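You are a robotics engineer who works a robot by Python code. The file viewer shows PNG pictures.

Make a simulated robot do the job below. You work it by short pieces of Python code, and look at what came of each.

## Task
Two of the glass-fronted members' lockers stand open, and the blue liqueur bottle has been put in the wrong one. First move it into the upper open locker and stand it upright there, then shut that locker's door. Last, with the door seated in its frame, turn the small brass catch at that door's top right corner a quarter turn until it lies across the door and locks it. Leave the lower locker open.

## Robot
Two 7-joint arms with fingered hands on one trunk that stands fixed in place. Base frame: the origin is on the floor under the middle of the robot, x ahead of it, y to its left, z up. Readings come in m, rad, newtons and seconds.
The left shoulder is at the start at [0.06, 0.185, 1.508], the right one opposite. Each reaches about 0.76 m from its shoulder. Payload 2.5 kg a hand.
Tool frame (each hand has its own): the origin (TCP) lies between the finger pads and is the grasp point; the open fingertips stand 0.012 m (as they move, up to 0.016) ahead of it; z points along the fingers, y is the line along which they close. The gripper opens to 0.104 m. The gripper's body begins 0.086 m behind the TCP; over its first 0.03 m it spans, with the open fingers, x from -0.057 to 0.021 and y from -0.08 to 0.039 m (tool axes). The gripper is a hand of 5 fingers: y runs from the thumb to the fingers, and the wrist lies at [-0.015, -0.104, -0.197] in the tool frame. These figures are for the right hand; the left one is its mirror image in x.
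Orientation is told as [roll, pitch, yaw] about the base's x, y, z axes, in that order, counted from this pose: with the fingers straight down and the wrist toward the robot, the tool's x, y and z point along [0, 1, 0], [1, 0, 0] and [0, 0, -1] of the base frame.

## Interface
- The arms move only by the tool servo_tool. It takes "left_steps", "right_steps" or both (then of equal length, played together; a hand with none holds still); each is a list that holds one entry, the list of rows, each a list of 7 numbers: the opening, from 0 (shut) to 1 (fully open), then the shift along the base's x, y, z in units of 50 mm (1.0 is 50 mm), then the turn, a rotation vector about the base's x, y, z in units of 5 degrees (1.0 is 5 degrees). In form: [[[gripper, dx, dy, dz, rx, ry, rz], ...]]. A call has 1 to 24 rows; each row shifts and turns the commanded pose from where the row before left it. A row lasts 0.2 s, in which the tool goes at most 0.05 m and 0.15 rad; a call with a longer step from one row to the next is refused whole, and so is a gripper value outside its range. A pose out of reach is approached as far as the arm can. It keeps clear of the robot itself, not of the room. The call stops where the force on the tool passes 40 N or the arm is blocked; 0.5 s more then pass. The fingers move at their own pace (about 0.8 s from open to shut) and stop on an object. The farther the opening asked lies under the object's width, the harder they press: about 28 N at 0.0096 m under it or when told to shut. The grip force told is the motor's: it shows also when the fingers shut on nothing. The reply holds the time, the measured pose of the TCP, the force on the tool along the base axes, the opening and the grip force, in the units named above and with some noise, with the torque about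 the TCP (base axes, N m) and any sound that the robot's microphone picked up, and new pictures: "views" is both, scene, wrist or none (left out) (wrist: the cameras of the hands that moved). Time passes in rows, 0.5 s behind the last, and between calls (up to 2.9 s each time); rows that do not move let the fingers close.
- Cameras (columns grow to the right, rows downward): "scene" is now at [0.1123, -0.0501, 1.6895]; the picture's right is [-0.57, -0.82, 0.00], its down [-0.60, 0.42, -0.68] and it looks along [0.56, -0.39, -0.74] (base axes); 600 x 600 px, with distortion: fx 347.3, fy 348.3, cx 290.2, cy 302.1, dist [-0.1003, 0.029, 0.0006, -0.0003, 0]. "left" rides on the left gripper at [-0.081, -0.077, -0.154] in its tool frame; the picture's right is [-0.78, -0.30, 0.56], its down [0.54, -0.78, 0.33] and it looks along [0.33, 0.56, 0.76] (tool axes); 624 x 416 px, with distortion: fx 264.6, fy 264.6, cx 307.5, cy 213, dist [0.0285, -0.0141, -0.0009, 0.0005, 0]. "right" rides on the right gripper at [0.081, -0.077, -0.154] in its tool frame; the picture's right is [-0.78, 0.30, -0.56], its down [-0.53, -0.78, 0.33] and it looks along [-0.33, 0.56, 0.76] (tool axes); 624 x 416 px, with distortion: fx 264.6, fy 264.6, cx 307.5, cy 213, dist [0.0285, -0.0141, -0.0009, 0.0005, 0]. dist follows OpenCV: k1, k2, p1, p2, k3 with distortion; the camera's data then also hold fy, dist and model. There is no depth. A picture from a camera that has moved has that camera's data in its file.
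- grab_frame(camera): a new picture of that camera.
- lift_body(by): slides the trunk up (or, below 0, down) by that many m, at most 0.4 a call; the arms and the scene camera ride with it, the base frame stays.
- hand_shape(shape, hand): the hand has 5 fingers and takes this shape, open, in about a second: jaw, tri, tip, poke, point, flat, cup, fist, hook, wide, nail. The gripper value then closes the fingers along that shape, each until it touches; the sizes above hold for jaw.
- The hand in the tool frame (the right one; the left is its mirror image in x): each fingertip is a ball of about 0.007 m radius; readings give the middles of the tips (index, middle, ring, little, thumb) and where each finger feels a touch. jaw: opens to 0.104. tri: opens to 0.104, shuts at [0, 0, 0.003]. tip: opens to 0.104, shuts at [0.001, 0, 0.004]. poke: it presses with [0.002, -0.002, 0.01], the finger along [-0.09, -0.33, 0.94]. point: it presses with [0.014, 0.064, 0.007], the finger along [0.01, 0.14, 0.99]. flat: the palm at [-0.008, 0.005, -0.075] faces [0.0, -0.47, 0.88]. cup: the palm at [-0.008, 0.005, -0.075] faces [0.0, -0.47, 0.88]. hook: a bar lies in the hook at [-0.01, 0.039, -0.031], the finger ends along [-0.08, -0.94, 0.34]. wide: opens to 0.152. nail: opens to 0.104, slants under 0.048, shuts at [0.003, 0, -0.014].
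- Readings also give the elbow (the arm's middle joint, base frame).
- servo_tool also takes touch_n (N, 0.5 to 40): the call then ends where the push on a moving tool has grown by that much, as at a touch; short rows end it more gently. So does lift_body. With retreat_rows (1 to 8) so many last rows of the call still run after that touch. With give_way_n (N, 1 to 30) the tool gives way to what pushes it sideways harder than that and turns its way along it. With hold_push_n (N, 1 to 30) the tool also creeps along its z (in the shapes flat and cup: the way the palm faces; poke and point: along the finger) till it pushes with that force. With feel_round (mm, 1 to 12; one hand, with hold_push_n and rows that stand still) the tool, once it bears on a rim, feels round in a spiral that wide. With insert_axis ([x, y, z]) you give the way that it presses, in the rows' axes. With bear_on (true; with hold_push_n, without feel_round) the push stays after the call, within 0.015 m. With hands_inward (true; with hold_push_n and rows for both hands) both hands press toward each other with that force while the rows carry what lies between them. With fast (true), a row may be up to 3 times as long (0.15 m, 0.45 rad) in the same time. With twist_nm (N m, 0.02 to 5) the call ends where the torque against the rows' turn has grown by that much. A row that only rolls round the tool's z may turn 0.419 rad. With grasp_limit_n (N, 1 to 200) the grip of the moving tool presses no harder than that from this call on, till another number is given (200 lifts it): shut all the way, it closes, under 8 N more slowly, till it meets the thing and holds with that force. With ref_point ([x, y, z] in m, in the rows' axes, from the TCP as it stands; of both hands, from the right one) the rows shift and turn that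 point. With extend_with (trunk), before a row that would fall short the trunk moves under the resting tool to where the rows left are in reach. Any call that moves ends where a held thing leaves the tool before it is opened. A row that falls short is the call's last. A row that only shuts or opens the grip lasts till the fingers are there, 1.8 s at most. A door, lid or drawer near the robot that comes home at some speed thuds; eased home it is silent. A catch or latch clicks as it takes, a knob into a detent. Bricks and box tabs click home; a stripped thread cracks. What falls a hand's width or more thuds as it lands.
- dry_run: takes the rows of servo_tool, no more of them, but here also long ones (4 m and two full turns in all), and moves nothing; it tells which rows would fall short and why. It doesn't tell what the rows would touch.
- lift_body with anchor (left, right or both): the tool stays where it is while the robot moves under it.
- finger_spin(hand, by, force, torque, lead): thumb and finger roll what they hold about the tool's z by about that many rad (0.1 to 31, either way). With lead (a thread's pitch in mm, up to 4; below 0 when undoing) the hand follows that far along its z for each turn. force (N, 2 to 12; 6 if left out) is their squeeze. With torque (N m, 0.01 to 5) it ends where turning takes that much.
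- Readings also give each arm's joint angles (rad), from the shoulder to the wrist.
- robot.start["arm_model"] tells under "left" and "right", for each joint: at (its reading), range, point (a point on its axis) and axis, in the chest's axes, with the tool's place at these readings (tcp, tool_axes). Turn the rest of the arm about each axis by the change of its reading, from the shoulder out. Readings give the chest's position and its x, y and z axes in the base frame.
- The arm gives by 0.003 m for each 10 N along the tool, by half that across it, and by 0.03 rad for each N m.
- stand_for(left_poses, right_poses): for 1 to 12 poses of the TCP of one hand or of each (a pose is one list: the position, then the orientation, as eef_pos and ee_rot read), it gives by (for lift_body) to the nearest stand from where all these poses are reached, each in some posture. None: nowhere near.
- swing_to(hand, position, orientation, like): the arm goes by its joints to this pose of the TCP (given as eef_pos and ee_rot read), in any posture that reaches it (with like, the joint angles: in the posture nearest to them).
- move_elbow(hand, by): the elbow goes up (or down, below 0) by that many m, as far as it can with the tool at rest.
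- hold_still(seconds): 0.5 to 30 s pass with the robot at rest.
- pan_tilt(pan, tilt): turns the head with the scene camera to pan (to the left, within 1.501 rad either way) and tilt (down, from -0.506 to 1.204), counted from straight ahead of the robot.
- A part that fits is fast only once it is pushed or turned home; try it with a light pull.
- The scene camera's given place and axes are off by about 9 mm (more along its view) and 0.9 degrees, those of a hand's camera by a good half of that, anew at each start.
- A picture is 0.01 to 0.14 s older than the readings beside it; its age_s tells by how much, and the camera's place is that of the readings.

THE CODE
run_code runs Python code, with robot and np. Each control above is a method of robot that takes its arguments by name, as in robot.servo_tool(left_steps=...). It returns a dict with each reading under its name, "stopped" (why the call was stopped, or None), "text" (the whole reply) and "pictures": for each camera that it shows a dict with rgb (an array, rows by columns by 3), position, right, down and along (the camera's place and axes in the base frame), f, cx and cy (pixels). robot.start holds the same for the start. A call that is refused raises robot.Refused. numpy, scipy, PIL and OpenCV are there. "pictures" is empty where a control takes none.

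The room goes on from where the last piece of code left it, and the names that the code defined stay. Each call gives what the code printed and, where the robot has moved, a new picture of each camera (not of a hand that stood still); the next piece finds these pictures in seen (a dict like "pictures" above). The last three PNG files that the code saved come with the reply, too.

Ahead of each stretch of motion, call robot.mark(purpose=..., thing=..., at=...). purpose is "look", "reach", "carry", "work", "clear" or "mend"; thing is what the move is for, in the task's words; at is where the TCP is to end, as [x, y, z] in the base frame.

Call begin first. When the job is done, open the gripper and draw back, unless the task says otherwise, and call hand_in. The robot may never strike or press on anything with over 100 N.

Request:
begin()

```text
The code runs in /workdir/runs/start0.
clock: 0.0
left_eef_pos: [0.322, -0.045, 1.5989]
left_ee_rot: [0.001, 0.0, 0.0]
left_force: [-0.1, -0.1, 0.4]
left_ft_torque: [0.02, 0.0, -0.01]
left_finger_gap: 0.1033
left_gripper_force: 0.0
left_shape: jaw
left_fingertips: [[-0.0059, 0.0576, 0.0033], [0.0112, 0.0589, 0.0041], [0.0282, 0.0605, -0.0005], [0.0422, 0.058, -0.019], [-0.0007, -0.0586, 0.0026]]
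left_joint angles: [2.587, 0.218, -1.506, 1.635, 1.943, -1.686, 1.45]
left_elbow: [0.2027, 0.225, 1.7348]
right_eef_pos: [0.2765, -0.3472, 1.5585]
right_ee_rot: [-0.001, 0.0, 0.0]
right_force: [0.5, 0.2, -0.8]
right_ft_torque: [-0.01, -0.01, -0.01]
right_finger_gap: 0.1035
right_gripper_force: 0.1
right_shape: jaw
right_fingertips: [[0.0064, 0.0579, 0.0034], [-0.011, 0.0586, 0.0044], [-0.0282, 0.0591, 0.0], [-0.0425, 0.0569, -0.019], [-0.0004, -0.0588, 0.0017]]
right_joint angles: [0.949, 1.794, 0.049, 1.984, 1.918, -1.803, 0.426]
right_elbow: [0.0214, -0.4486, 1.5612]
trunk travel left (down, up): [-0.903, 0.037]
chest position: [-0.0005, -0.0006, 1.5084]
chest axes: [[1.0, -0.0002, 0.0], [0.0002, 1.0, 0.0], [0.0, 0.0, 1.0]]
head pan, tilt: [-0.606, 0.827]
at 0 s; pictures: scene, right, left
```

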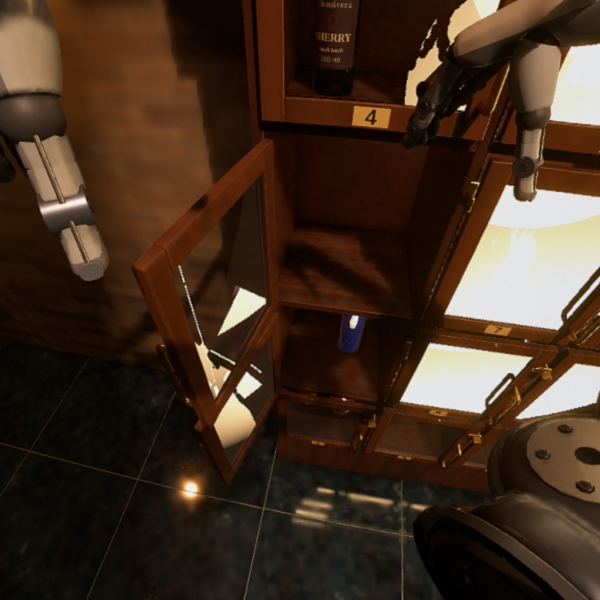

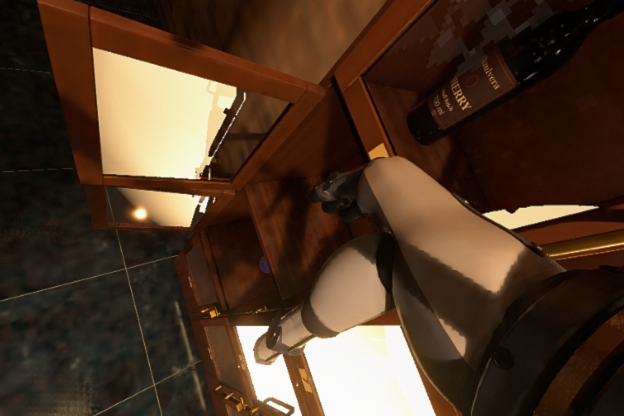

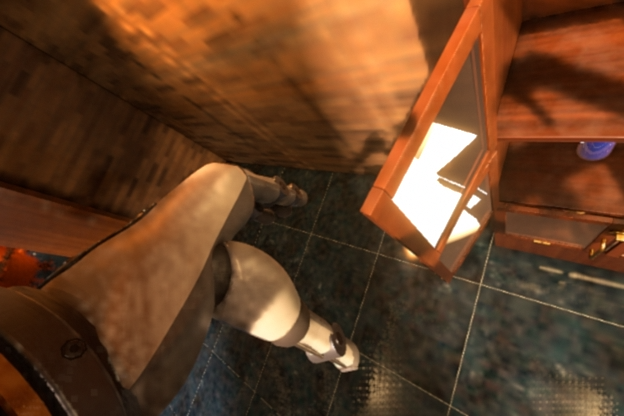

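```python
import numpy as np, cv2
from PIL import Image
S=robot.start
print(S.keys())
for k,v in S['pictures'].items():
    print(k,{a:(b if a!='rgb' else b.shape) for a,b in v.items()})
print(S['arm_model'])
def save(p,name,crop=None,scale=2,gamma=1.0):
    im=p['rgb'] if isinstance(p,dict) else p
    if crop: im=im[crop[1]:crop[3],crop[0]:crop[2]]
    im=(255*(im/255.)**gamma).astype(np.uint8)
    im=cv2.resize(im,None,fx=scale,fy=scale,interpolation=cv2.INTER_CUBIC)
    Image.fromarray(im).save(name)
save(S['pictures']['scene'],'a.png',gamma=0.6)
save(S['pictures']['right'],'b.png',gamma=0.6)
save(S['pictures']['left'],'c.png',gamma=0.7)
```

```text
dict_keys(['stopped', 'text', 'clock', 'left_eef_pos', 'left_ee_rot', 'left_force', 'left_ft_torque', 'left_finger_gap', 'left_gripper_force', 'left_shape', 'left_fingertips', 'left_joint angles', 'left_elbow', 'right_eef_pos', 'right_ee_rot', 'right_force', 'right_ft_torque', 'right_finger_gap', 'right_gripper_force', 'right_shape', 'right_fingertips', 'right_joint angles', 'right_elbow', 'trunk travel left (down, up)', 'chest position', 'chest axes', 'head pan, tilt', 'pictures', 'arm_model'])
scene {'position': array([ 0.1123, -0.0501,  1.6895]), 'right': array([-0.5699, -0.8217,  0.    ]), 'down': array([-0.6046,  0.4193, -0.6772]), 'along': array([ 0.5565, -0.3859, -0.7358]), 'f': 347.3, 'cx': 290.2, 'cy': 302.1, 'fy': 348.3, 'dist': array([-0.1003,  0.029 ,  0.0006, -0.0003,  0.    ]), 'model': 'radial', 'age_s': 0.025, 'rgb': (600, 600, 3)}
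right {'position': array([ 0.1978, -0.263 ,  1.7117]), 'right': array([ 0.295 , -0.7762,  0.5571]), 'down': array([-0.7774, -0.534 , -0.3324]), 'along': array([ 0.5555, -0.335 , -0.7611]), 'f': 264.6, 'cx': 307.5, 'cy': 213.0, 'fy': 264.6, 'dist': array([ 0.0285, -0.0141, -0.0009,  0.0005,  0.    ]), 'model': 'radial', 'age_s': 0.024, 'rgb': (416, 624, 3)}
left {'position': array([ 0.2445, -0.1253,  1.7523]), 'right': array([-0.296 , -0.7761, -0.5568]), 'down': array([-0.7768,  0.5348, -0.3325]), 'along': array([ 0.5558,  0.3341, -0.7612]), 'f': 264.6, 'cx': 307.5, 'cy': 213.0, 'fy': 264.6, 'dist': array([ 0.0285, -0.0141, -0.0009,  0.0005,  0.    ]), 'model': 'radial', 'age_s': 0.035, 'rgb': (416, 624, 3)}
{'left': {'at': [2.58571, 0.21799, -1.5057, 1.63537, 1.9422, -1.68634, 1.45089], 'range': [[-1.15192, 2.96706], [-0.40143, 2.56563], [-2.56563, 2.56563], [0.03491, 2.51327], [-2.86234, 2.86234], [-2.00713, 2.00713], [-3.00197, 3.00197]], 'point': [[0.06, 0.1262, 0.0], [0.06, 0.185, 0.0], [0.1017, 0.2025, 0.0672], [0.2002, 0.2239, 0.2283], [0.2127, 0.1449, 0.2587], [0.2172, -0.0294, 0.2877], [0.2503, -0.0294, 0.2437]], 'axis': [[0.0, -1.0, 0.0], [-0.8495, 0.0, 0.5277], [-0.5152, -0.2163, -0.8293], [0.8551, -0.0634, -0.5146], [-0.0253, 0.9862, -0.1636], [-0.7929, -0.1195, -0.5975], [-0.6019, 0.0002, 0.7986]], 'slides': [False, False, False, False, False, False, False], 'tcp': [0.3216, -0.0445, 0.0904], 'tool_axes': [[0.0002, 1.0, -0.0001], [1.0, -0.0002, 0.0], [0.0, -0.0001, -1.0]]}, 'right': {'at': [0.94928, 1.79333, 0.04922, 1.98444, 1.91794, -1.80345, 0.42603], 'range': [[-1.15192, 2.96706], [-0.40143, 2.56563], [-2.56563, 2.56563], [0.03491, 2.51327], [-2.86234, 2.86234], [-2.00713, 2.00713], [-3.00197, 3.00197]], 'point': [[0.06, -0.1262, 0.0], [0.06, -0.185, 0.0],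 [0.0454, -0.264, 0.0104], [0.0224, -0.4481, 0.0515], [0.0708, -0.4325, 0.1203], [0.1713, -0.3614, 0.2471], [0.2045, -0.3614, 0.2032]], 'axis': [[0.0, -1.0, 0.0], [-0.5822, 0.0, -0.8131], [-0.1795, -0.9753, 0.1285], [-0.8206, 0.2205, 0.5272], [0.5689, 0.402, 0.7174], [0.3298, -0.9107, 0.2488], [0.6019, -0.0002, -0.7986]], 'slides': [False, False, False, False, False, False, False], 'tcp': [0.2758, -0.3464, 0.0499], 'tool_axes': [[0.0003, 1.0, 0.0], [1.0, -0.0003, 0.0001], [0.0001, 0.0, -1.0]]}}
at 0 s; pictures: a.png, b.png, c.png
```

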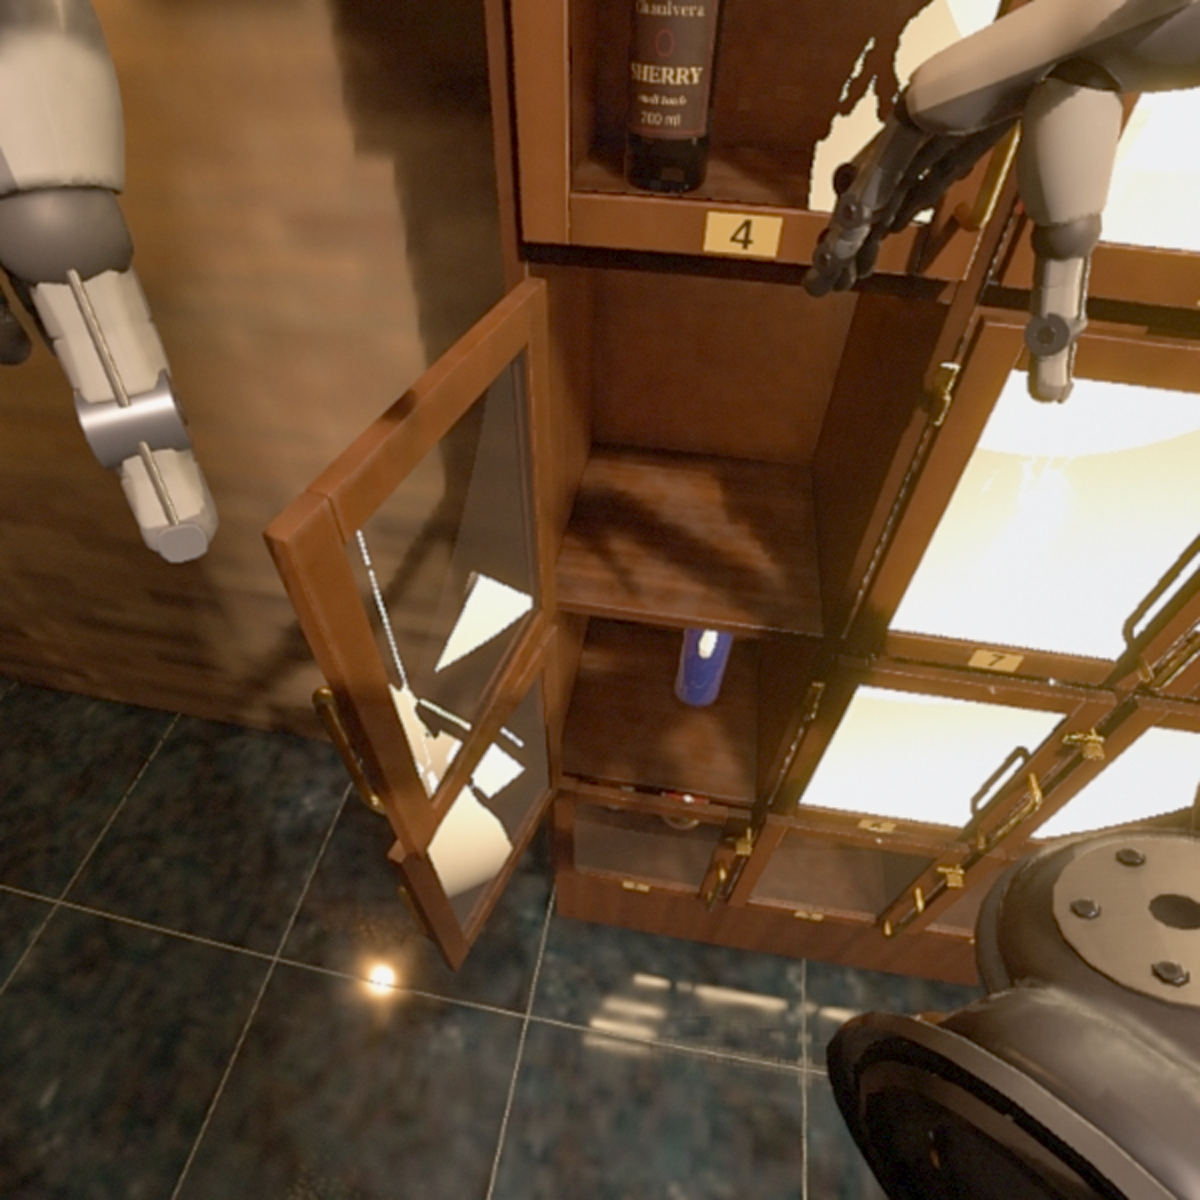

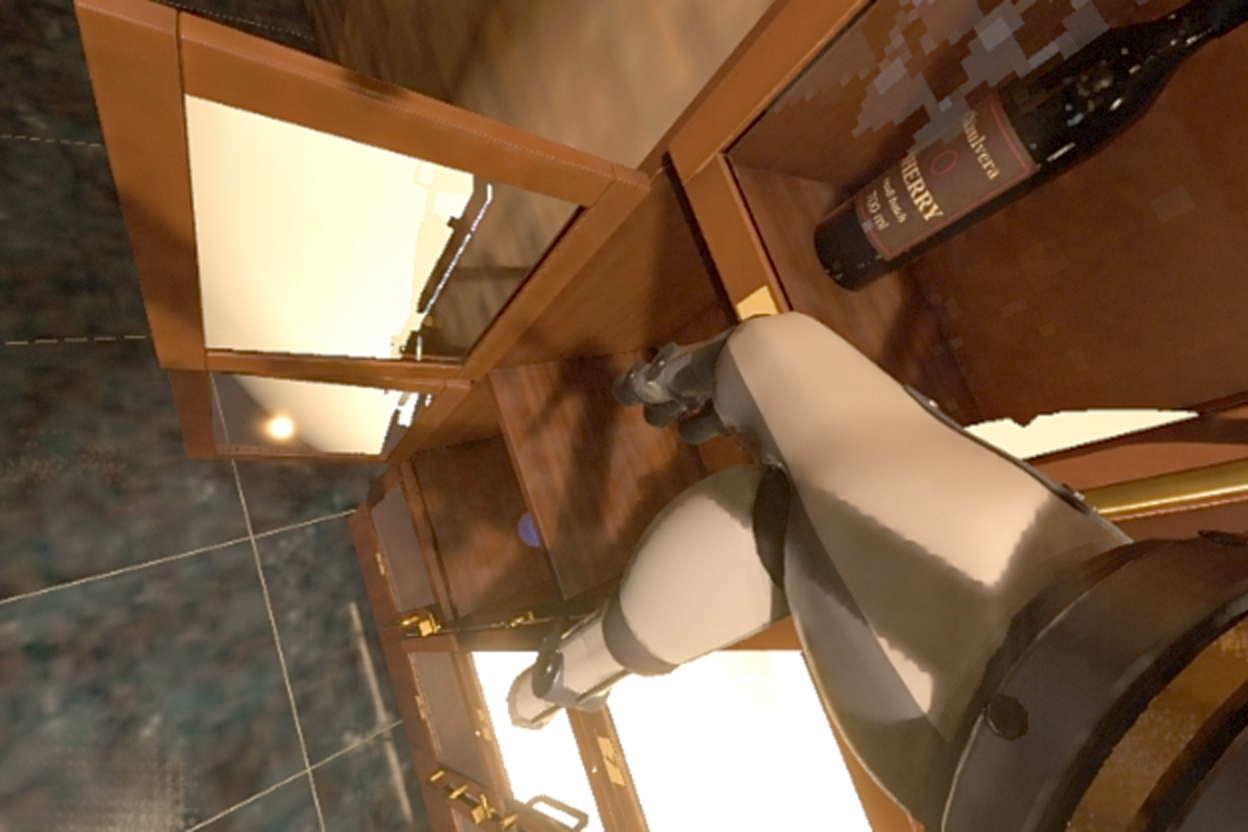

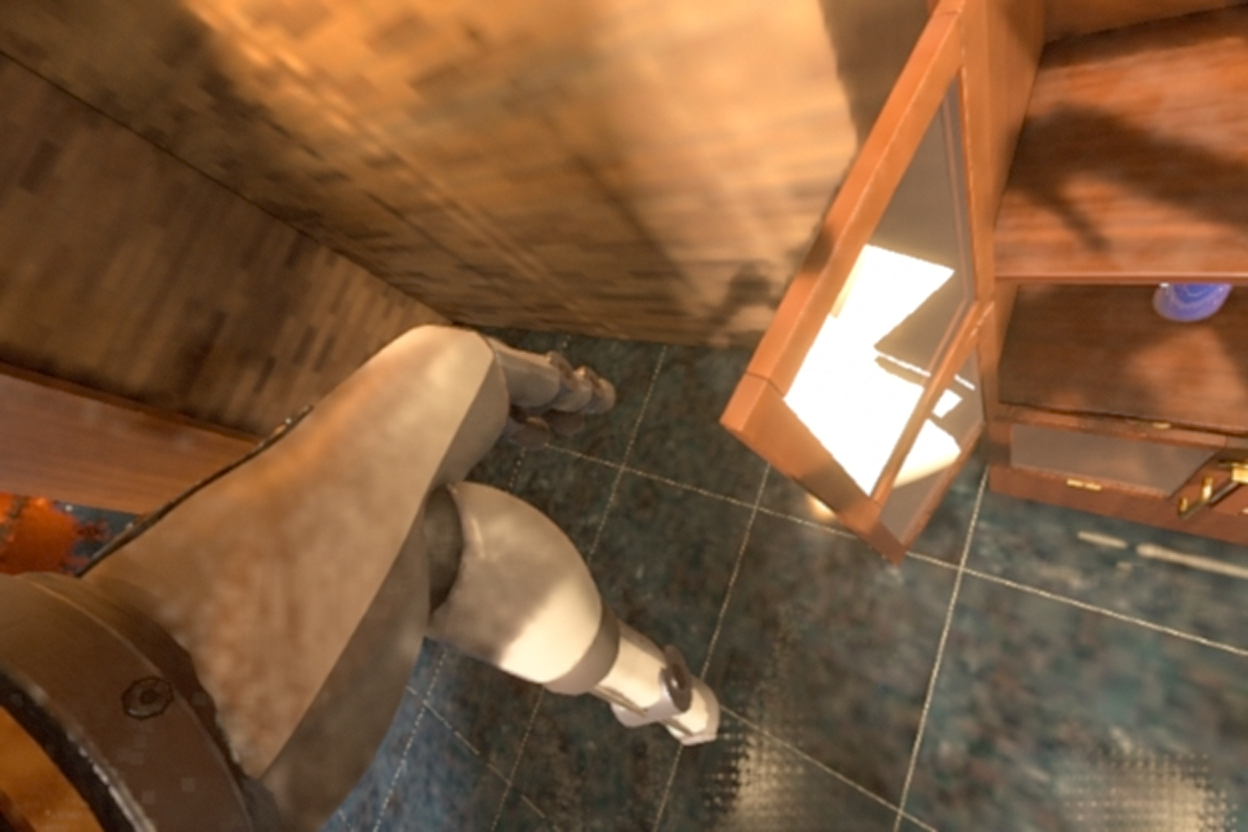

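```python
def K(p): return np.array([[p['f'],0,p['cx']],[0,p.get('fy',p['f']),p['cy']],[0,0,1.]])
def Rm(p): return np.array([p['right'],p['down'],p['along']])
def ray(p,u,v):
    x=cv2.undistortPointsIter(np.array([[[u,v]]],float),K(p),np.array(p['dist'],float),None,None,(3,100,1e-9))[0,0]
    d=Rm(p).T@np.array([x[0],x[1],1]); return np.array(p['position']),d/np.linalg.norm(d)
def proj(p,X):
    X=np.atleast_2d(np.array(X,float))
    c=(X-p['position'])@Rm(p).T
    uv,_=cv2.projectPoints(c,np.zeros(3),np.zeros(3),K(p),np.array(p['dist'],float))
    return uv[:,0]
def tri(*obs):
    A=np.zeros((3,3));b=np.zeros(3);rs=[]
    for p,u,v in obs:
        o,d=ray(p,u,v);M=np.eye(3)-np.outer(d,d);A+=M;b+=M@o;rs.append((o,M))
    X=np.linalg.solve(A,b)
    return X.round(4),[round(float(np.linalg.norm(M@(X-o))),4) for o,M in rs]
def onplane(p,u,v,n,c):
    o,d=ray(p,u,v);n=np.array(n,float);t=(c-n@o)/(n@d);return (o+t*d)
def onz(p,u,v,z): return onplane(p,u,v,[0,0,1],z).round(4)
s0,r0,l0=[S['pictures'][k] for k in ('scene','right','left')]
h=lambda p,u,v:(p,(u-.5)/2,(v-.5)/2)
print('door free top', tri(h(s0,266,535),h(l0,722,422)))
print('door hinge top', tri(h(s0,543,280),h(r0,650,181)))
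print('upper shelf front left', tri(h(s0,557,603),h(r0,490,370),h(l0,996,273)))
print('upper shelf front right', tri(h(s0,822,632),h(r0,563,598)))
print('upper shelf back left', tri(h(s0,592,444),h(l0,1043,42)))
print('lower shelf fl', tri(h(s0,560,775),h(r0,412,457),h(l0,1000,403)))
print('floor left', tri(h(s0,557,915),h(r0,350,515),h(l0,990,492)))
print('floor left', onz(*h(s0,557,915),0), onz(*h(s0,975,985),0),onz(*h(l0,990,492),0),onz(*h(l0,1247,545),0))
print('bottle base', tri(h(s0,697,690),h(r0,533,530),h(l0,1186,298)))
print('lower door free bottom', tri(h(s0,456,968),h(l0,900,562),h(r0,188,458)))
print('upper door free bottom', tri(h(s0,415,860),h(r0,162,368)))
print('top door bl', tri(h(s0,523,241),h(r0,668,153)))
print('tile', tri(h(s0,528,1016),h(r0,250,538),h(l0,961,568)))
save(s0,'a.png',crop=(400,120,560,400),scale=5,gamma=0.6)
save(s0,'b.png',crop=(260,280,460,480),scale=6,gamma=0.6)
```

```text
door free top (array([ 0.4121, -0.067 ,  1.4627]), [0.0005, 0.0005])
door hinge top (array([ 0.5517, -0.3176,  1.4884]), [0.0056, 0.0056])
upper shelf front left (array([ 0.5795, -0.3353,  1.1182]), [0.014, 0.0124, 0.0103])
upper shelf front right (array([ 0.3678, -0.5416,  1.1183]), [0.0067, 0.0067])
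upper shelf back left (array([ 0.9135, -0.6307,  1.0147]), [0.0018, 0.0018])
lower shelf fl (array([ 0.5896, -0.3387,  0.7028]), [0.0123, 0.0129, 0.0118])
floor left (array([ 0.6221, -0.3275, -0.018 ]), [0.0153, 0.0174, 0.0104])
floor left [ 0.6014 -0.3202  0.    ] [-0.0902 -1.0059  0.    ] [ 0.617  -0.3358  0.    ] [ 0.285  -0.6671  0.    ]
bottle base (array([ 0.5907, -0.6243,  0.6993]), [0.0101, 0.0089, 0.0112])
lower door free bottom (array([ 0.4218, -0.0623,  0.7051]), [0.0082, 0.013, 0.0072])
upper door free bottom (array([ 0.3977, -0.0673,  1.0927]), [0.0019, 0.0019])
top door bl (array([ 0.5697, -0.3154,  1.5077]), [0.0011, 0.0011])
tile (array([ 0.4695, -0.1508, -0.0246]), [0.011, 0.0089, 0.0144])
at 0 s; pictures: a.png, b.png
```

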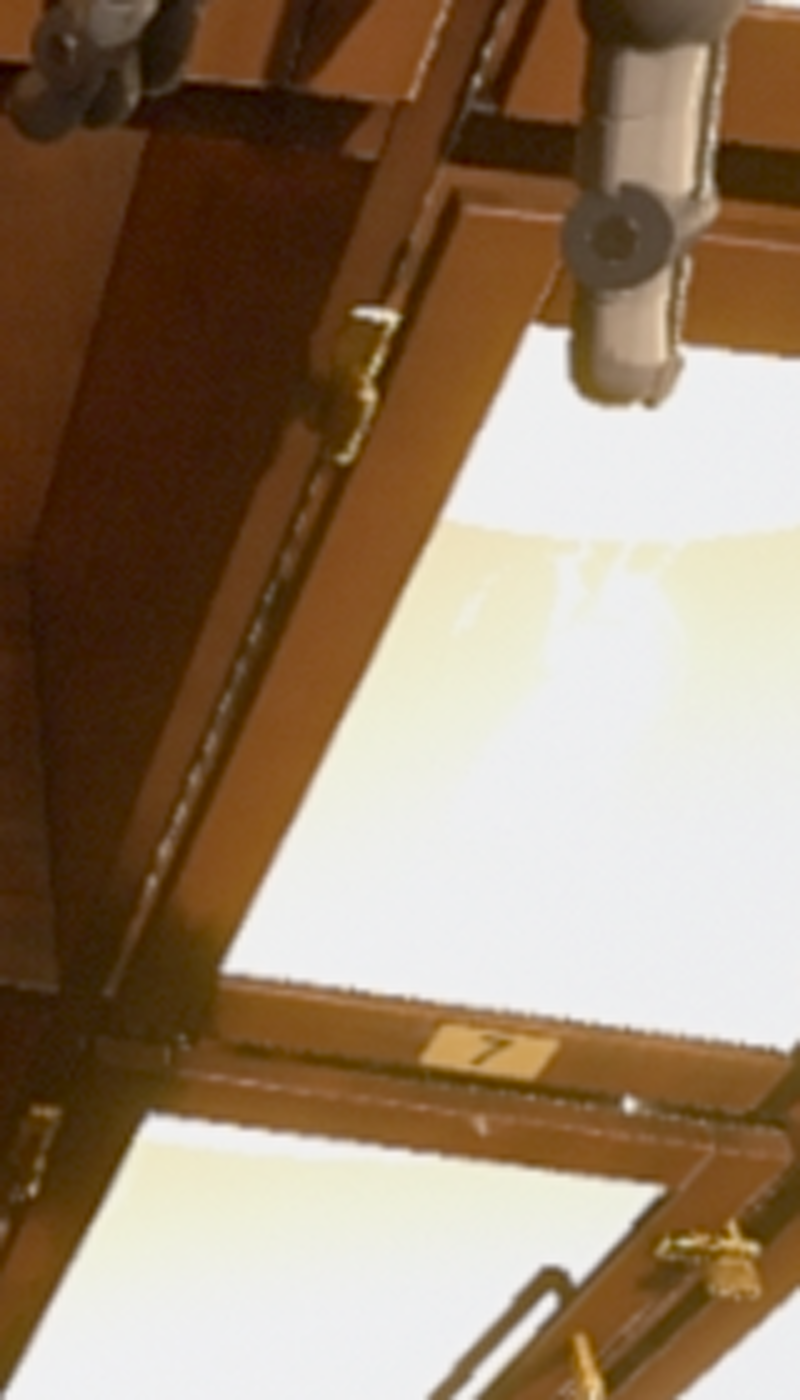

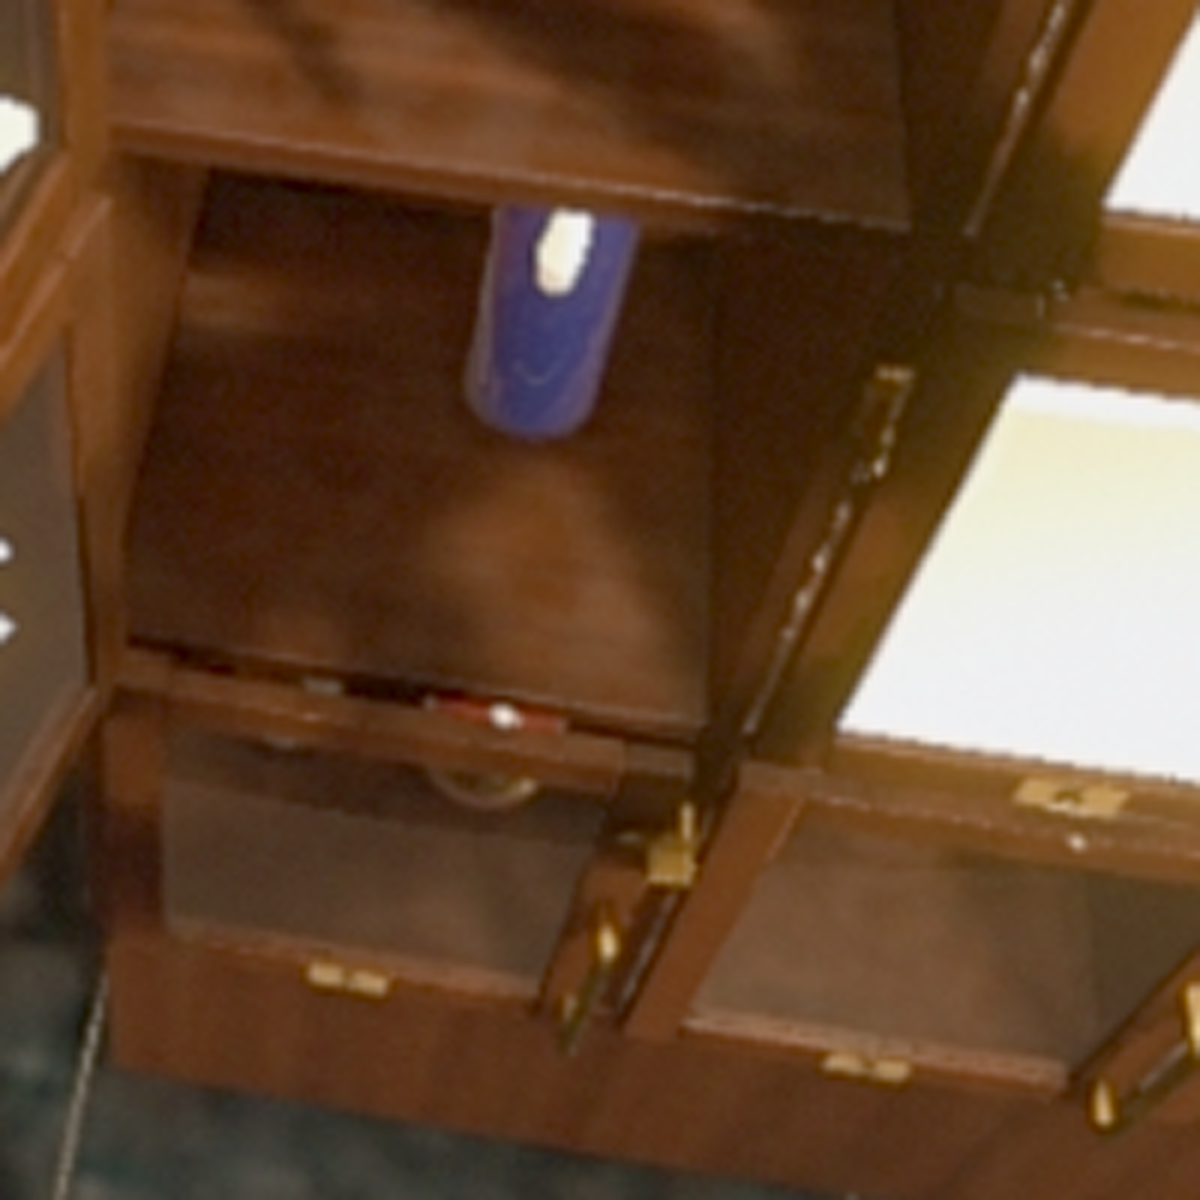

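```python
from scipy.spatial.transform import Rotation as Ro, Slerp
from scipy.optimize import least_squares
AM=S['arm_model']
R0=np.array([[0,1,0],[1,0,0],[0,0,-1.]]).T
def rpy2R(r): return Ro.from_euler('xyz',r).as_matrix()@R0
def R2rpy(R): return Ro.from_matrix(R@R0.T).as_euler('xyz')
def fk(hand,q,cz=1.5084):
    m=AM[hand];R=np.eye(3);t=np.zeros(3);pts=[]
    for i in range(7):
        p=np.array(m['point'][i]);a=np.array(m['axis'][i]);a=a/np.linalg.norm(a)
        pts.append(R@p+t)
        Ri=Ro.from_rotvec(a*(q[i]-m['at'][i])).as_matrix()
        t=t+R@(p-Ri@p);R=R@Ri
    off=np.array([0,0,cz])
    return R@np.array(m['tcp'])+t+off, R@np.array(m['tool_axes']).T, np.array(pts)+off
def ik(hand,P,R,cz,q0,w=0.003):
    rg=np.array(AM[hand]['range']);q0=np.clip(q0,rg[:,0]+.021,rg[:,1]-.021)
    def f(q):
        p,r,_=fk(hand,q,cz)
        return np.r_[p-P,0.2*Ro.from_matrix(r@R.T).as_rotvec(),w*(q-q0)]
    s=least_squares(f,q0,bounds=(rg[:,0]+.02,rg[:,1]-.02))
    return s.x,np.linalg.norm(s.fun[:6])
np.set_printoptions(precision=4,suppress=True,linewidth=160)
for hd in('left','right'):
    p,R,pts=fk(hd,S[hd+'_joint angles']);print(p,'\n',pts)
    p,R,pts=fk(hd,np.zeros(7));print('zero',p,R,'\n',pts)
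def Rside(yaw,pitch=0,hand='right',roll=0):
    # tool z horizontal at heading yaw (deg), pitched down by pitch; index finger on top
    y=np.radians(yaw);p=np.radians(pitch)
    z=np.array([np.cos(y)*np.cos(p),np.sin(y)*np.cos(p),-np.sin(p)])
    up=np.array([np.cos(y)*np.sin(p),np.sin(y)*np.sin(p),np.cos(p)])
    x=up if hand=='right' else -up
    R=np.array([x,np.cross(z,x),z]).T
    return R@Ro.from_euler('z',roll,degrees=True).as_matrix()
for yaw in(0,-10,-20,-30,-45):
    R=Rside(yaw)
    print(yaw,robot.stand_for(right_poses=[[0.59,-0.62,0.82,*R2rpy(R)]]))
```

```text
[ 0.3214 -0.0445  1.5991] 
 [[ 0.06    0.1262  1.5084]
 [ 0.06    0.185   1.5084]
 [ 0.1016  0.2025  1.5757]
 [ 0.1999  0.2239  1.7369]
 [ 0.2124  0.1449  1.7673]
 [ 0.217  -0.0294  1.7963]
 [ 0.2501 -0.0294  1.7524]]
zero [0.0248 0.17   0.7581] [[ 0.0001  0.7987 -0.6018]
 [ 1.      0.0001  0.0002]
 [ 0.0002 -0.6018 -0.7987]] 
 [[0.06   0.1262 1.5084]
 [0.06   0.185  1.5084]
 [0.06   0.185  1.4274]
 [0.08   0.185  1.2384]
 [0.0601 0.185  1.1552]
 [0.0601 0.1851 0.9785]
 [0.0601 0.1851 0.9234]]
[ 0.2758 -0.3465  1.5584] 
 [[ 0.06   -0.1262  1.5084]
 [ 0.06   -0.185   1.5084]
 [ 0.0454 -0.264   1.5188]
 [ 0.0223 -0.4481  1.56  ]
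 [ 0.0707 -0.4325  1.6288]
 [ 0.1713 -0.3615  1.7556]
 [ 0.2045 -0.3615  1.7117]]
zero [ 0.0248 -0.17    0.7581] [[ 0.      0.7987 -0.6017]
 [ 1.     -0.0001 -0.    ]
 [-0.0001 -0.6017 -0.7987]] 
 [[ 0.06   -0.1262  1.5084]
 [ 0.06   -0.185   1.5084]
 [ 0.06   -0.185   1.4274]
 [ 0.08   -0.185   1.2384]
 [ 0.06   -0.185   1.1553]
 [ 0.0601 -0.185   0.9785]
 [ 0.0601 -0.185   0.9235]]
0 {'stopped': None, 'text': 'by: -0.7', 'by': -0.7, 'pictures': {}}
-10 {'stopped': None, 'text': 'by: -0.7', 'by': -0.7, 'pictures': {}}
-20 {'stopped': None, 'text': 'by: -0.7', 'by': -0.7, 'pictures': {}}
-30 {'stopped': None, 'text': 'by: -0.7', 'by': -0.7, 'pictures': {}}
-45 {'stopped': None, 'text': 'by: None', 'by': None, 'pictures': {}}
at 0 s; pictures: scene
```

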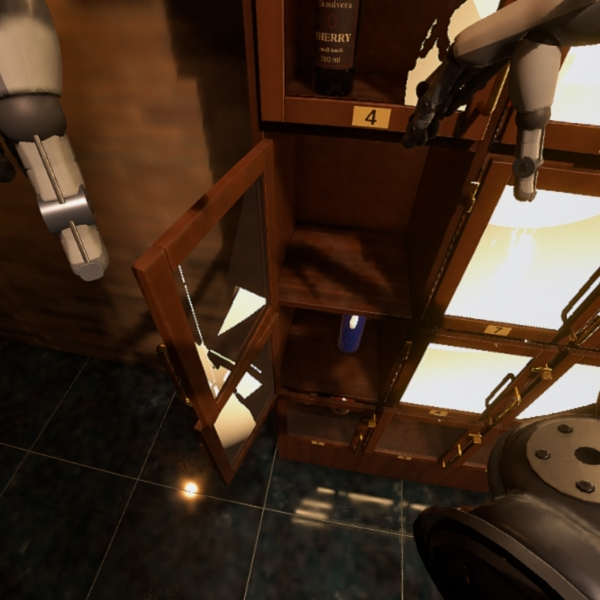

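```python
nv=np.array([.7071,-.7071,0]);uv_=np.array([-.7071,-.7071,0]);Z=np.array([0,0,1.])
def W(u,n,z): return u*uv_+n*nv+z*Z
def C(X): X=np.array(X);return np.array([X@uv_,X@nv,X[...,2]]).T
# handle of the open door, catch
print('catch',C(onplane(s0,473,190,nv,0.60)),C(onplane(s0,468,205,nv,0.60)))
print('handle7',C(onplane(s0,565,318,nv,0.58)))
# left hand reach on shut door (fingertip of point shape)
tipP=np.array([-0.014,0.064,0.007])
for s in(0.10,0.14,0.18,0.22,0.26):
    T=W(-0.173+s,0.615,1.40)
    best=None
    for yaw in(-90,-105,-120):
        R=Rside(yaw,0,'left');P=T-R@tipP
        q,e=ik('left',P,R,1.40,np.array([1.57,-.3,-1.5,0.8,0,0,0]))
        r=robot.stand_for(left_poses=[[*P,*R2rpy(R)]])
        print(s,yaw,q.round(2),round(e,4),r['by'])
```

```text
catch [0.1362 0.6    1.4439] [0.1375 0.6    1.4191]
handle7 [0.3797 0.58   1.232 ]
0.1 -90 [ 1.09 -0.38 -1.21  1.29 -0.11 -0.64  2.53] 0.0005 -0.1
0.1 -105 [ 0.95 -0.38 -0.9   1.23  0.71 -0.47  1.47] 0.0002 -0.1
0.1 -120 [ 1.09 -0.38 -0.79  0.93  1.6  -0.62  0.63] 0.0002 -0.1
0.14 -90 [ 1.37 -0.38 -1.49  1.29 -0.11 -0.71  2.98] 0.0119 None
0.14 -105 [ 1.07 -0.38 -1.12  1.21  0.44 -0.39  1.96] 0.0004 -0.1
0.14 -120 [ 1.15 -0.38 -1.    0.96  1.69 -0.45  0.73] 0.0003 -0.1
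0.18 -90 [ 1.38 -0.38 -1.51  1.35 -0.08 -0.71  2.98] 0.038 None
0.18 -105 [ 1.4  -0.38 -1.51  1.19 -0.03 -0.38  2.97] 0.0051 -0.1
0.18 -120 [ 1.32 -0.38 -1.33  0.97  2.02 -0.2   0.75] 0.0016 -0.1
0.22 -90 [ 1.39 -0.38 -1.53  1.39 -0.07 -0.69  2.98] 0.0654 None
0.22 -105 [ 1.42 -0.38 -1.53  1.27 -0.02 -0.43  2.98] 0.0317 None
0.22 -120 [ 1.45 -0.38 -1.53  1.07  1.1  -0.03  1.9 ] 0.0176 None
0.26 -90 [ 1.39 -0.38 -1.54  1.43 -0.06 -0.68  2.98] 0.0939 None
0.26 -105 [ 1.42 -0.38 -1.54  1.34 -0.01 -0.46  2.98] 0.0602 None
0.26 -120 [ 1.46 -0.38 -1.55  1.19  0.12 -0.14  2.9 ] 0.0414 None
at 0 s; pictures: scene
```

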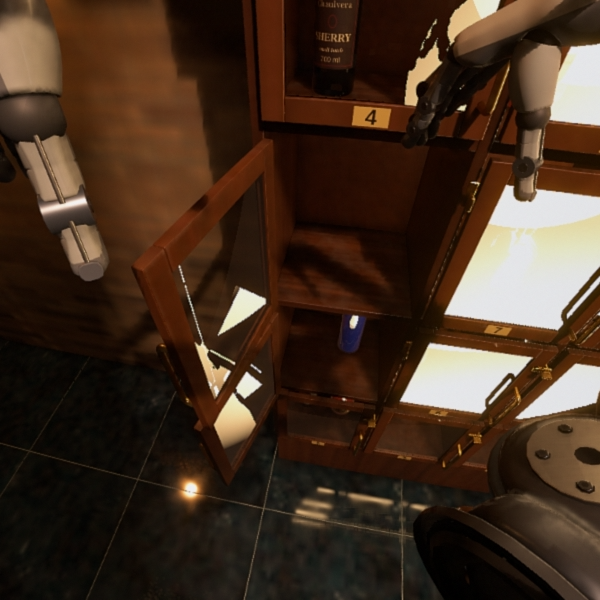

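```python
from scipy.interpolate import PchipInterpolator, CubicSpline
from scipy.spatial.transform import RotationSpline
cur=S
def pose(hand,r=None):
    r=r or cur
    return np.array(r[hand+'_eef_pos']),rpy2R(r[hand+'_ee_rot'])
def path(wps,N,ease=0.5,ts=None):
    """wps: list of (P,R); smooth path, N rows"""
    P=np.array([w[0] for w in wps]);Rr=Ro.from_matrix(np.array([w[1] for w in wps]))
    if ts is None:
        d=[max(np.linalg.norm(P[i+1]-P[i])/0.05,(Rr[i+1]*Rr[i].inv()).magnitude()/0.15,1e-3) for i in range(len(P)-1)]
        ts=np.r_[0,np.cumsum(d)]
    ts=np.array(ts,float)/ts[-1]
    v=np.ones(N)
    if ease and N>=4: v[0]=v[-1]=ease; 
    if ease and N>=8: v[1]=v[-2]=(1+ease)/2+0.05
    t=np.r_[0,np.cumsum(v)/v.sum()];t[-1]=1
    Ps=PchipInterpolator(ts,P)(t);Rs=Slerp(ts,Rr)(np.clip(t,0,1)).as_matrix()
    return list(zip(Ps,Rs))
def rows(ps,g):
    g=np.broadcast_to(g,len(ps)-1);out=[]
    for i in range(len(ps)-1):
        d=(ps[i+1][0]-ps[i][0])/0.05
        w=np.degrees(Ro.from_matrix(ps[i+1][1]@ps[i][1].T).as_rotvec())/5
        out.append([float(g[i]),*map(float,d),*map(float,w)])
    a=np.array(out);m=(np.linalg.norm(a[:,1:4],axis=1).max()*.05,np.radians(5*np.linalg.norm(a[:,4:],axis=1).max()))
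    if m[0]>0.05 or m[1]>0.15: print('long step',m)
    return [out]
def sim(hand,ps,cz,q,every=2):
    q=np.array(q)
    for i,(P,R) in enumerate(ps):
        q,e=ik(hand,P,R,cz,q);pts=fk(hand,q,cz)[2]
        if i%every==0 or i==len(ps)-1: print(i,q.round(2),round(e,4),'tcp',C(P).round(3),'wr',C(pts[5]).round(3),'el',C(pts[3]).round(3),'d',np.linalg.norm(pts[5]-pts[1]).round(3))
    return q
cz=1.5084
pR=path([pose('right'),(W(0.015,0.53,cz-0.14),Rside(-30))],20)
pL=path([pose('left'),(np.array([0.47,0.13,cz-0.12]),Rside(-55,0,'left'))],20)
sim('right',pR,cz,S['right_joint angles']);sim('left',pL,cz,S['left_joint angles'])
print(robot.dry_run(right_steps=rows(pR,1),left_steps=rows(pL,1))['text'])
```

```text
0 [ 0.94  1.79  0.05  1.98  1.92 -1.8   0.42] 0.0 tcp [0.05  0.441 1.558] wr [0.134 0.378 1.756] el [0.301 0.333 1.56 ] d 0.324
2 [ 1.28  1.93 -0.36  2.1   1.91 -1.59  0.49] 0.0001 tcp [0.048 0.447 1.545] wr [0.147 0.367 1.729] el [0.325 0.297 1.551] d 0.3
4 [ 1.49  2.14 -0.68  2.28  1.84 -1.28  0.65] 0.0 tcp [0.044 0.457 1.525] wr [0.16  0.35  1.683] el [0.348 0.245 1.535] d 0.258
6 [ 1.61  2.3  -0.91  2.46  1.64 -1.04  0.9 ] 0.0 tcp [0.04  0.466 1.504] wr [0.163 0.331 1.633] el [0.357 0.204 1.515] d 0.215
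8 [ 1.66  2.37 -1.12  2.49  1.45 -0.86  1.09] 0.0229 tcp [0.036 0.476 1.484] wr [0.171 0.34  1.598] el [0.359 0.187 1.502] d 0.207
10 [ 1.64  2.43 -1.37  2.49  1.15 -0.6   1.35] 0.048 tcp [0.032 0.486 1.463] wr [0.18  0.354 1.552] el [0.359 0.172 1.499] d 0.207
12 [ 2.    2.53 -1.92  2.49  0.48 -0.47  1.71] 0.0655 tcp [0.029 0.495 1.443] wr [0.176 0.356 1.467] el [0.342 0.162 1.415] d 0.207
14 [ 2.21  2.55 -2.55  2.49 -0.78 -0.76  2.6 ] 0.0606 tcp [0.025 0.505 1.423] wr [0.115 0.333 1.379] el [0.318 0.171 1.366] d 0.207
16 [ 2.24  2.55 -2.55  2.49 -0.68 -0.85  2.67] 0.0636 tcp [0.021 0.514 1.402] wr [0.112 0.336 1.383] el [0.315 0.174 1.36 ] d 0.207
18 [ 2.3   2.55 -2.55  2.49 -0.55 -0.95  2.74] 0.0851 tcp [0.017 0.524 1.382] wr [0.107 0.341 1.388] el [0.309 0.18  1.352] d 0.207
20 [ 2.34  2.55 -2.55  2.49 -0.46 -1.04  2.78] 0.1027 tcp [0.015 0.53  1.368] wr [0.103 0.344 1.393] el [0.304 0.185 1.345] d 0.207
0 [ 2.59  0.22 -1.51  1.63  1.94 -1.69  1.45] 0.0 tcp [-0.196  0.26   1.599] wr [-0.133  0.175  1.796] el [-0.299 -0.016  1.737] d 0.392
2 [ 2.55  0.33 -1.52  1.79  1.89 -1.59  1.57] 0.0 tcp [-0.212  0.258  1.584] wr [-0.155  0.157  1.775] el [-0.324 -0.036  1.727] d 0.363
4 [ 2.5   0.51 -1.55  2.01  1.77 -1.45  1.74] 0.0 tcp [-0.236  0.256  1.562] wr [-0.189  0.129  1.74 ] el [-0.358 -0.066  1.705] d 0.318
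6 [ 2.44  0.69 -1.59  2.21  1.61 -1.33  1.91] 0.0 tcp [-0.261  0.254  1.539] wr [-0.219  0.104  1.699] el [-0.385 -0.097  1.677] d 0.275
8 [ 2.35  0.86 -1.65  2.37  1.38 -1.22  2.08] 0.0 tcp [-0.286  0.252  1.516] wr [-0.248  0.081  1.655] el [-0.406 -0.126  1.642] d 0.236
10 [ 2.22  1.02 -1.71  2.49  1.1  -1.11  2.23] 0.0008 tcp [-0.31   0.25   1.494] wr [-0.273  0.062  1.609] el [-0.419 -0.154  1.601] d 0.207
12 [ 2.09  1.17 -1.81  2.49  0.85 -0.93  2.32] 0.0138 tcp [-0.335  0.248  1.471] wr [-0.31   0.055  1.569] el [-0.421 -0.181  1.566] d 0.207
14 [ 1.91  1.29 -1.92  2.49  0.39 -0.75  2.59] 0.0151 tcp [-0.359  0.246  1.448] wr [-0.334  0.041  1.512] el [-0.416 -0.205  1.533] d 0.207
16 [ 1.58  1.35 -1.86  2.49 -0.15 -0.77  2.98] 0.0023 tcp [-0.384  0.244  1.426] wr [-0.335  0.029  1.456] el [-0.412 -0.216  1.504] d 0.207
18 [ 0.35  1.24 -0.74  2.39 -0.39 -0.66  2.98] 0.0002 tcp [-0.408  0.242  1.403] wr [-0.347  0.027  1.406] el [-0.385 -0.231  1.418] d 0.232
20 [ 0.04  1.04 -0.46  2.29 -0.51 -0.52  2.98] 0.0 tcp [-0.424  0.24   1.388] wr [-0.356  0.028  1.373] el [-0.352 -0.233  1.365] d 0.255
left hand would fall short: row 5, 6, 7, 8, 9, 10, 11, 12, 13, 14, 15, 16, 17, 18, 19 (row 5: the arm would meet the robot's body; short by 0.007 m and 0.035 rad; another posture of the arm reaches the last pose; with extend_with the robot looks for a place from which the rows are in reach)
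right hand would fall short: row 7, 8, 9, 10, 11, 12, 13, 14, 15, 16, 17, 18, 19, 20 (row 7: joint 4 at its end (1 is at the shoulder); short by 0.005 m and 0.052 rad; another posture of the arm reaches the last pose; with extend_with the robot looks for a place from which the rows are in reach)
left fingertips at the last pose, as now bent (base frame): [[0.52, 0.161, 1.394], [0.521, 0.161, 1.377], [0.52, 0.165, 1.36], [0.506, 0.178, 1.345], [0.423, 0.095, 1.388]]
right fingertips at the last pose, as now bent (base frame): [[0.337, -0.437, 1.374], [0.337, -0.438, 1.357], [0.334, -0.436, 1.34], [0.319, -0.425, 1.325], [0.395, -0.335, 1.368]]
at 0 s; pictures: scene
```

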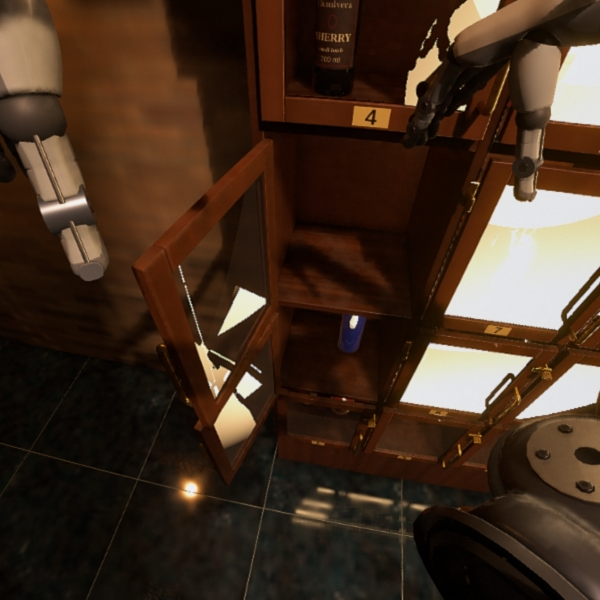

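```python
rng=np.random.default_rng(0)
def allik(hand,P,R,cz,n=40):
    rg=np.array(AM[hand]['range']);out=[]
    for i in range(n):
        q,e=ik(hand,P,R,cz,rng.uniform(rg[:,0],rg[:,1]),w=0.0005)
        if e<0.002 and all(np.abs(q-o).max()>0.35 for o in out): out.append(q)
    out.sort(key=lambda q:(np.sign(q[5]),q[1]))
    for q in out: print('  ',q.round(2),'el',fk(hand,q,0)[2][3].round(3))
    return out
print('ready');o=allik('right',W(0.015,0.53,cz-0.16),Rside(-30),cz)
print('grasp');o=allik('right',W(0.024,0.86,cz-0.14),Rside(-30),cz)
print('left ready');o=allik('left',np.array([0.47,0.13,cz-0.12]),Rside(-55,0,'left'),cz)
```

```text
ready
   [-0.3   0.16 -0.03  2.29 -1.31 -1.33  2.72] el [ 0.001 -0.228 -0.261]
   [-0.13  0.79 -0.44  2.29 -1.   -1.94  2.98] el [ 0.052 -0.37  -0.198]
   [-0.23 -0.38  0.26  2.29  1.65  0.78 -0.54] el [ 0.02  -0.089 -0.25 ]
   [-0.27  0.43 -0.17  2.29  1.94  1.59 -0.34] el [ 0.014 -0.294 -0.244]
   [-0.1   0.83 -0.49  2.29  2.17  1.99 -0.13] el [ 0.059 -0.378 -0.19 ]
grasp
   [ 1.35  0.17  1.9   0.76  2.08 -0.41 -2.09] el [ 0.315 -0.249 -0.065]
   [ 1.55  0.32  2.5   0.76  1.36 -0.67 -2.02] el [ 0.313 -0.28  -0.02 ]
   [ 0.82  0.38  0.47  0.77 -1.54 -0.58  2.98] el [ 0.254 -0.293 -0.155]
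   [ 0.9   0.8  -0.76  0.76 -0.6  -0.98 -2.98] el [ 0.224 -0.369 -0.111]
   [ 1.49  0.82 -2.3   0.76  0.24 -1.06 -2.5 ] el [ 0.254 -0.372 -0.028]
   [ 1.26  0.89 -1.69  0.76 -0.09 -1.07 -2.69] el [ 0.236 -0.382 -0.059]
   [1.12 0.16 1.34 0.76 0.08 0.3  0.45] el [ 0.299 -0.247 -0.111]
   [ 1.33  0.16  1.85  0.76 -0.99  0.4   1.02] el [ 0.314 -0.248 -0.069]
   [1.03 0.19 1.14 0.76 0.57 0.33 0.18] el [ 0.29  -0.253 -0.127]
   [ 0.95  0.24  0.9   0.76  1.01  0.4  -0.02] el [ 0.278 -0.264 -0.141]
   [ 0.86  0.33  0.59  0.76  1.43  0.53 -0.13] el [ 0.261 -0.283 -0.152]
   [ 0.79  0.48  0.19  0.76  1.84  0.7  -0.11] el [ 0.242 -0.314 -0.153]
   [ 0.86  0.76 -0.59  0.76  2.43  0.95  0.11] el [ 0.225 -0.363 -0.121]
   [ 1.52  0.8  -2.4   0.76 -2.84  1.05  0.68] el [ 0.257 -0.369 -0.024]
   [ 1.1   0.88 -1.3   0.76  2.84  1.05  0.33] el [ 0.229 -0.381 -0.08 ]
left ready
   [ 0.03 -0.38  0.43  2.29  0.83 -1.08  0.62] el [ 0.085  0.092 -0.253]
   [-0.14  0.36  0.03  2.29  0.55 -0.54  1.46] el [ 0.044  0.281 -0.253]
   [-0.1   0.78 -0.2   2.29 -0.09 -0.43  2.38] el [ 0.06   0.371 -0.197]
   [ 0.04  1.04 -0.46  2.29 -0.51 -0.52  2.98] el [ 0.084  0.413 -0.144]
   [ 1.73  1.19 -2.39  2.29 -0.83 -0.99 -2.49] el [0.175 0.43  0.003]
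   [ 0.33  1.21 -0.82  2.29 -0.69 -0.65 -2.98] el [ 0.108  0.432 -0.1  ]
   [-1.    2.55  0.09  2.29 -0.72 -1.46 -2.  ] el [0.26  0.335 0.104]
   [ 0.02 -0.38  0.43  2.29 -2.31  1.08 -2.51] el [ 0.084  0.094 -0.254]
   [-0.1  -0.01  0.21  2.29 -2.36  0.79 -2.17] el [ 0.053  0.187 -0.271]
   [-0.14  0.47 -0.02  2.29 -2.72  0.49 -1.47] el [ 0.045  0.308 -0.241]
   [-0.06  0.89 -0.29  2.29  2.84  0.46 -0.48] el [ 0.069  0.392 -0.175]
   [ 0.35  1.21 -0.84  2.29  2.44  0.65  0.17] el [ 0.109  0.433 -0.098]
   [ 1.57  1.24 -2.2   2.29  2.32  0.94  0.58] el [ 0.164  0.435 -0.012]
   [ 0.73  1.28 -1.27  2.29  2.37  0.75  0.34] el [ 0.128  0.438 -0.067]
at 0 s; pictures: none, as the robot has not moved
```

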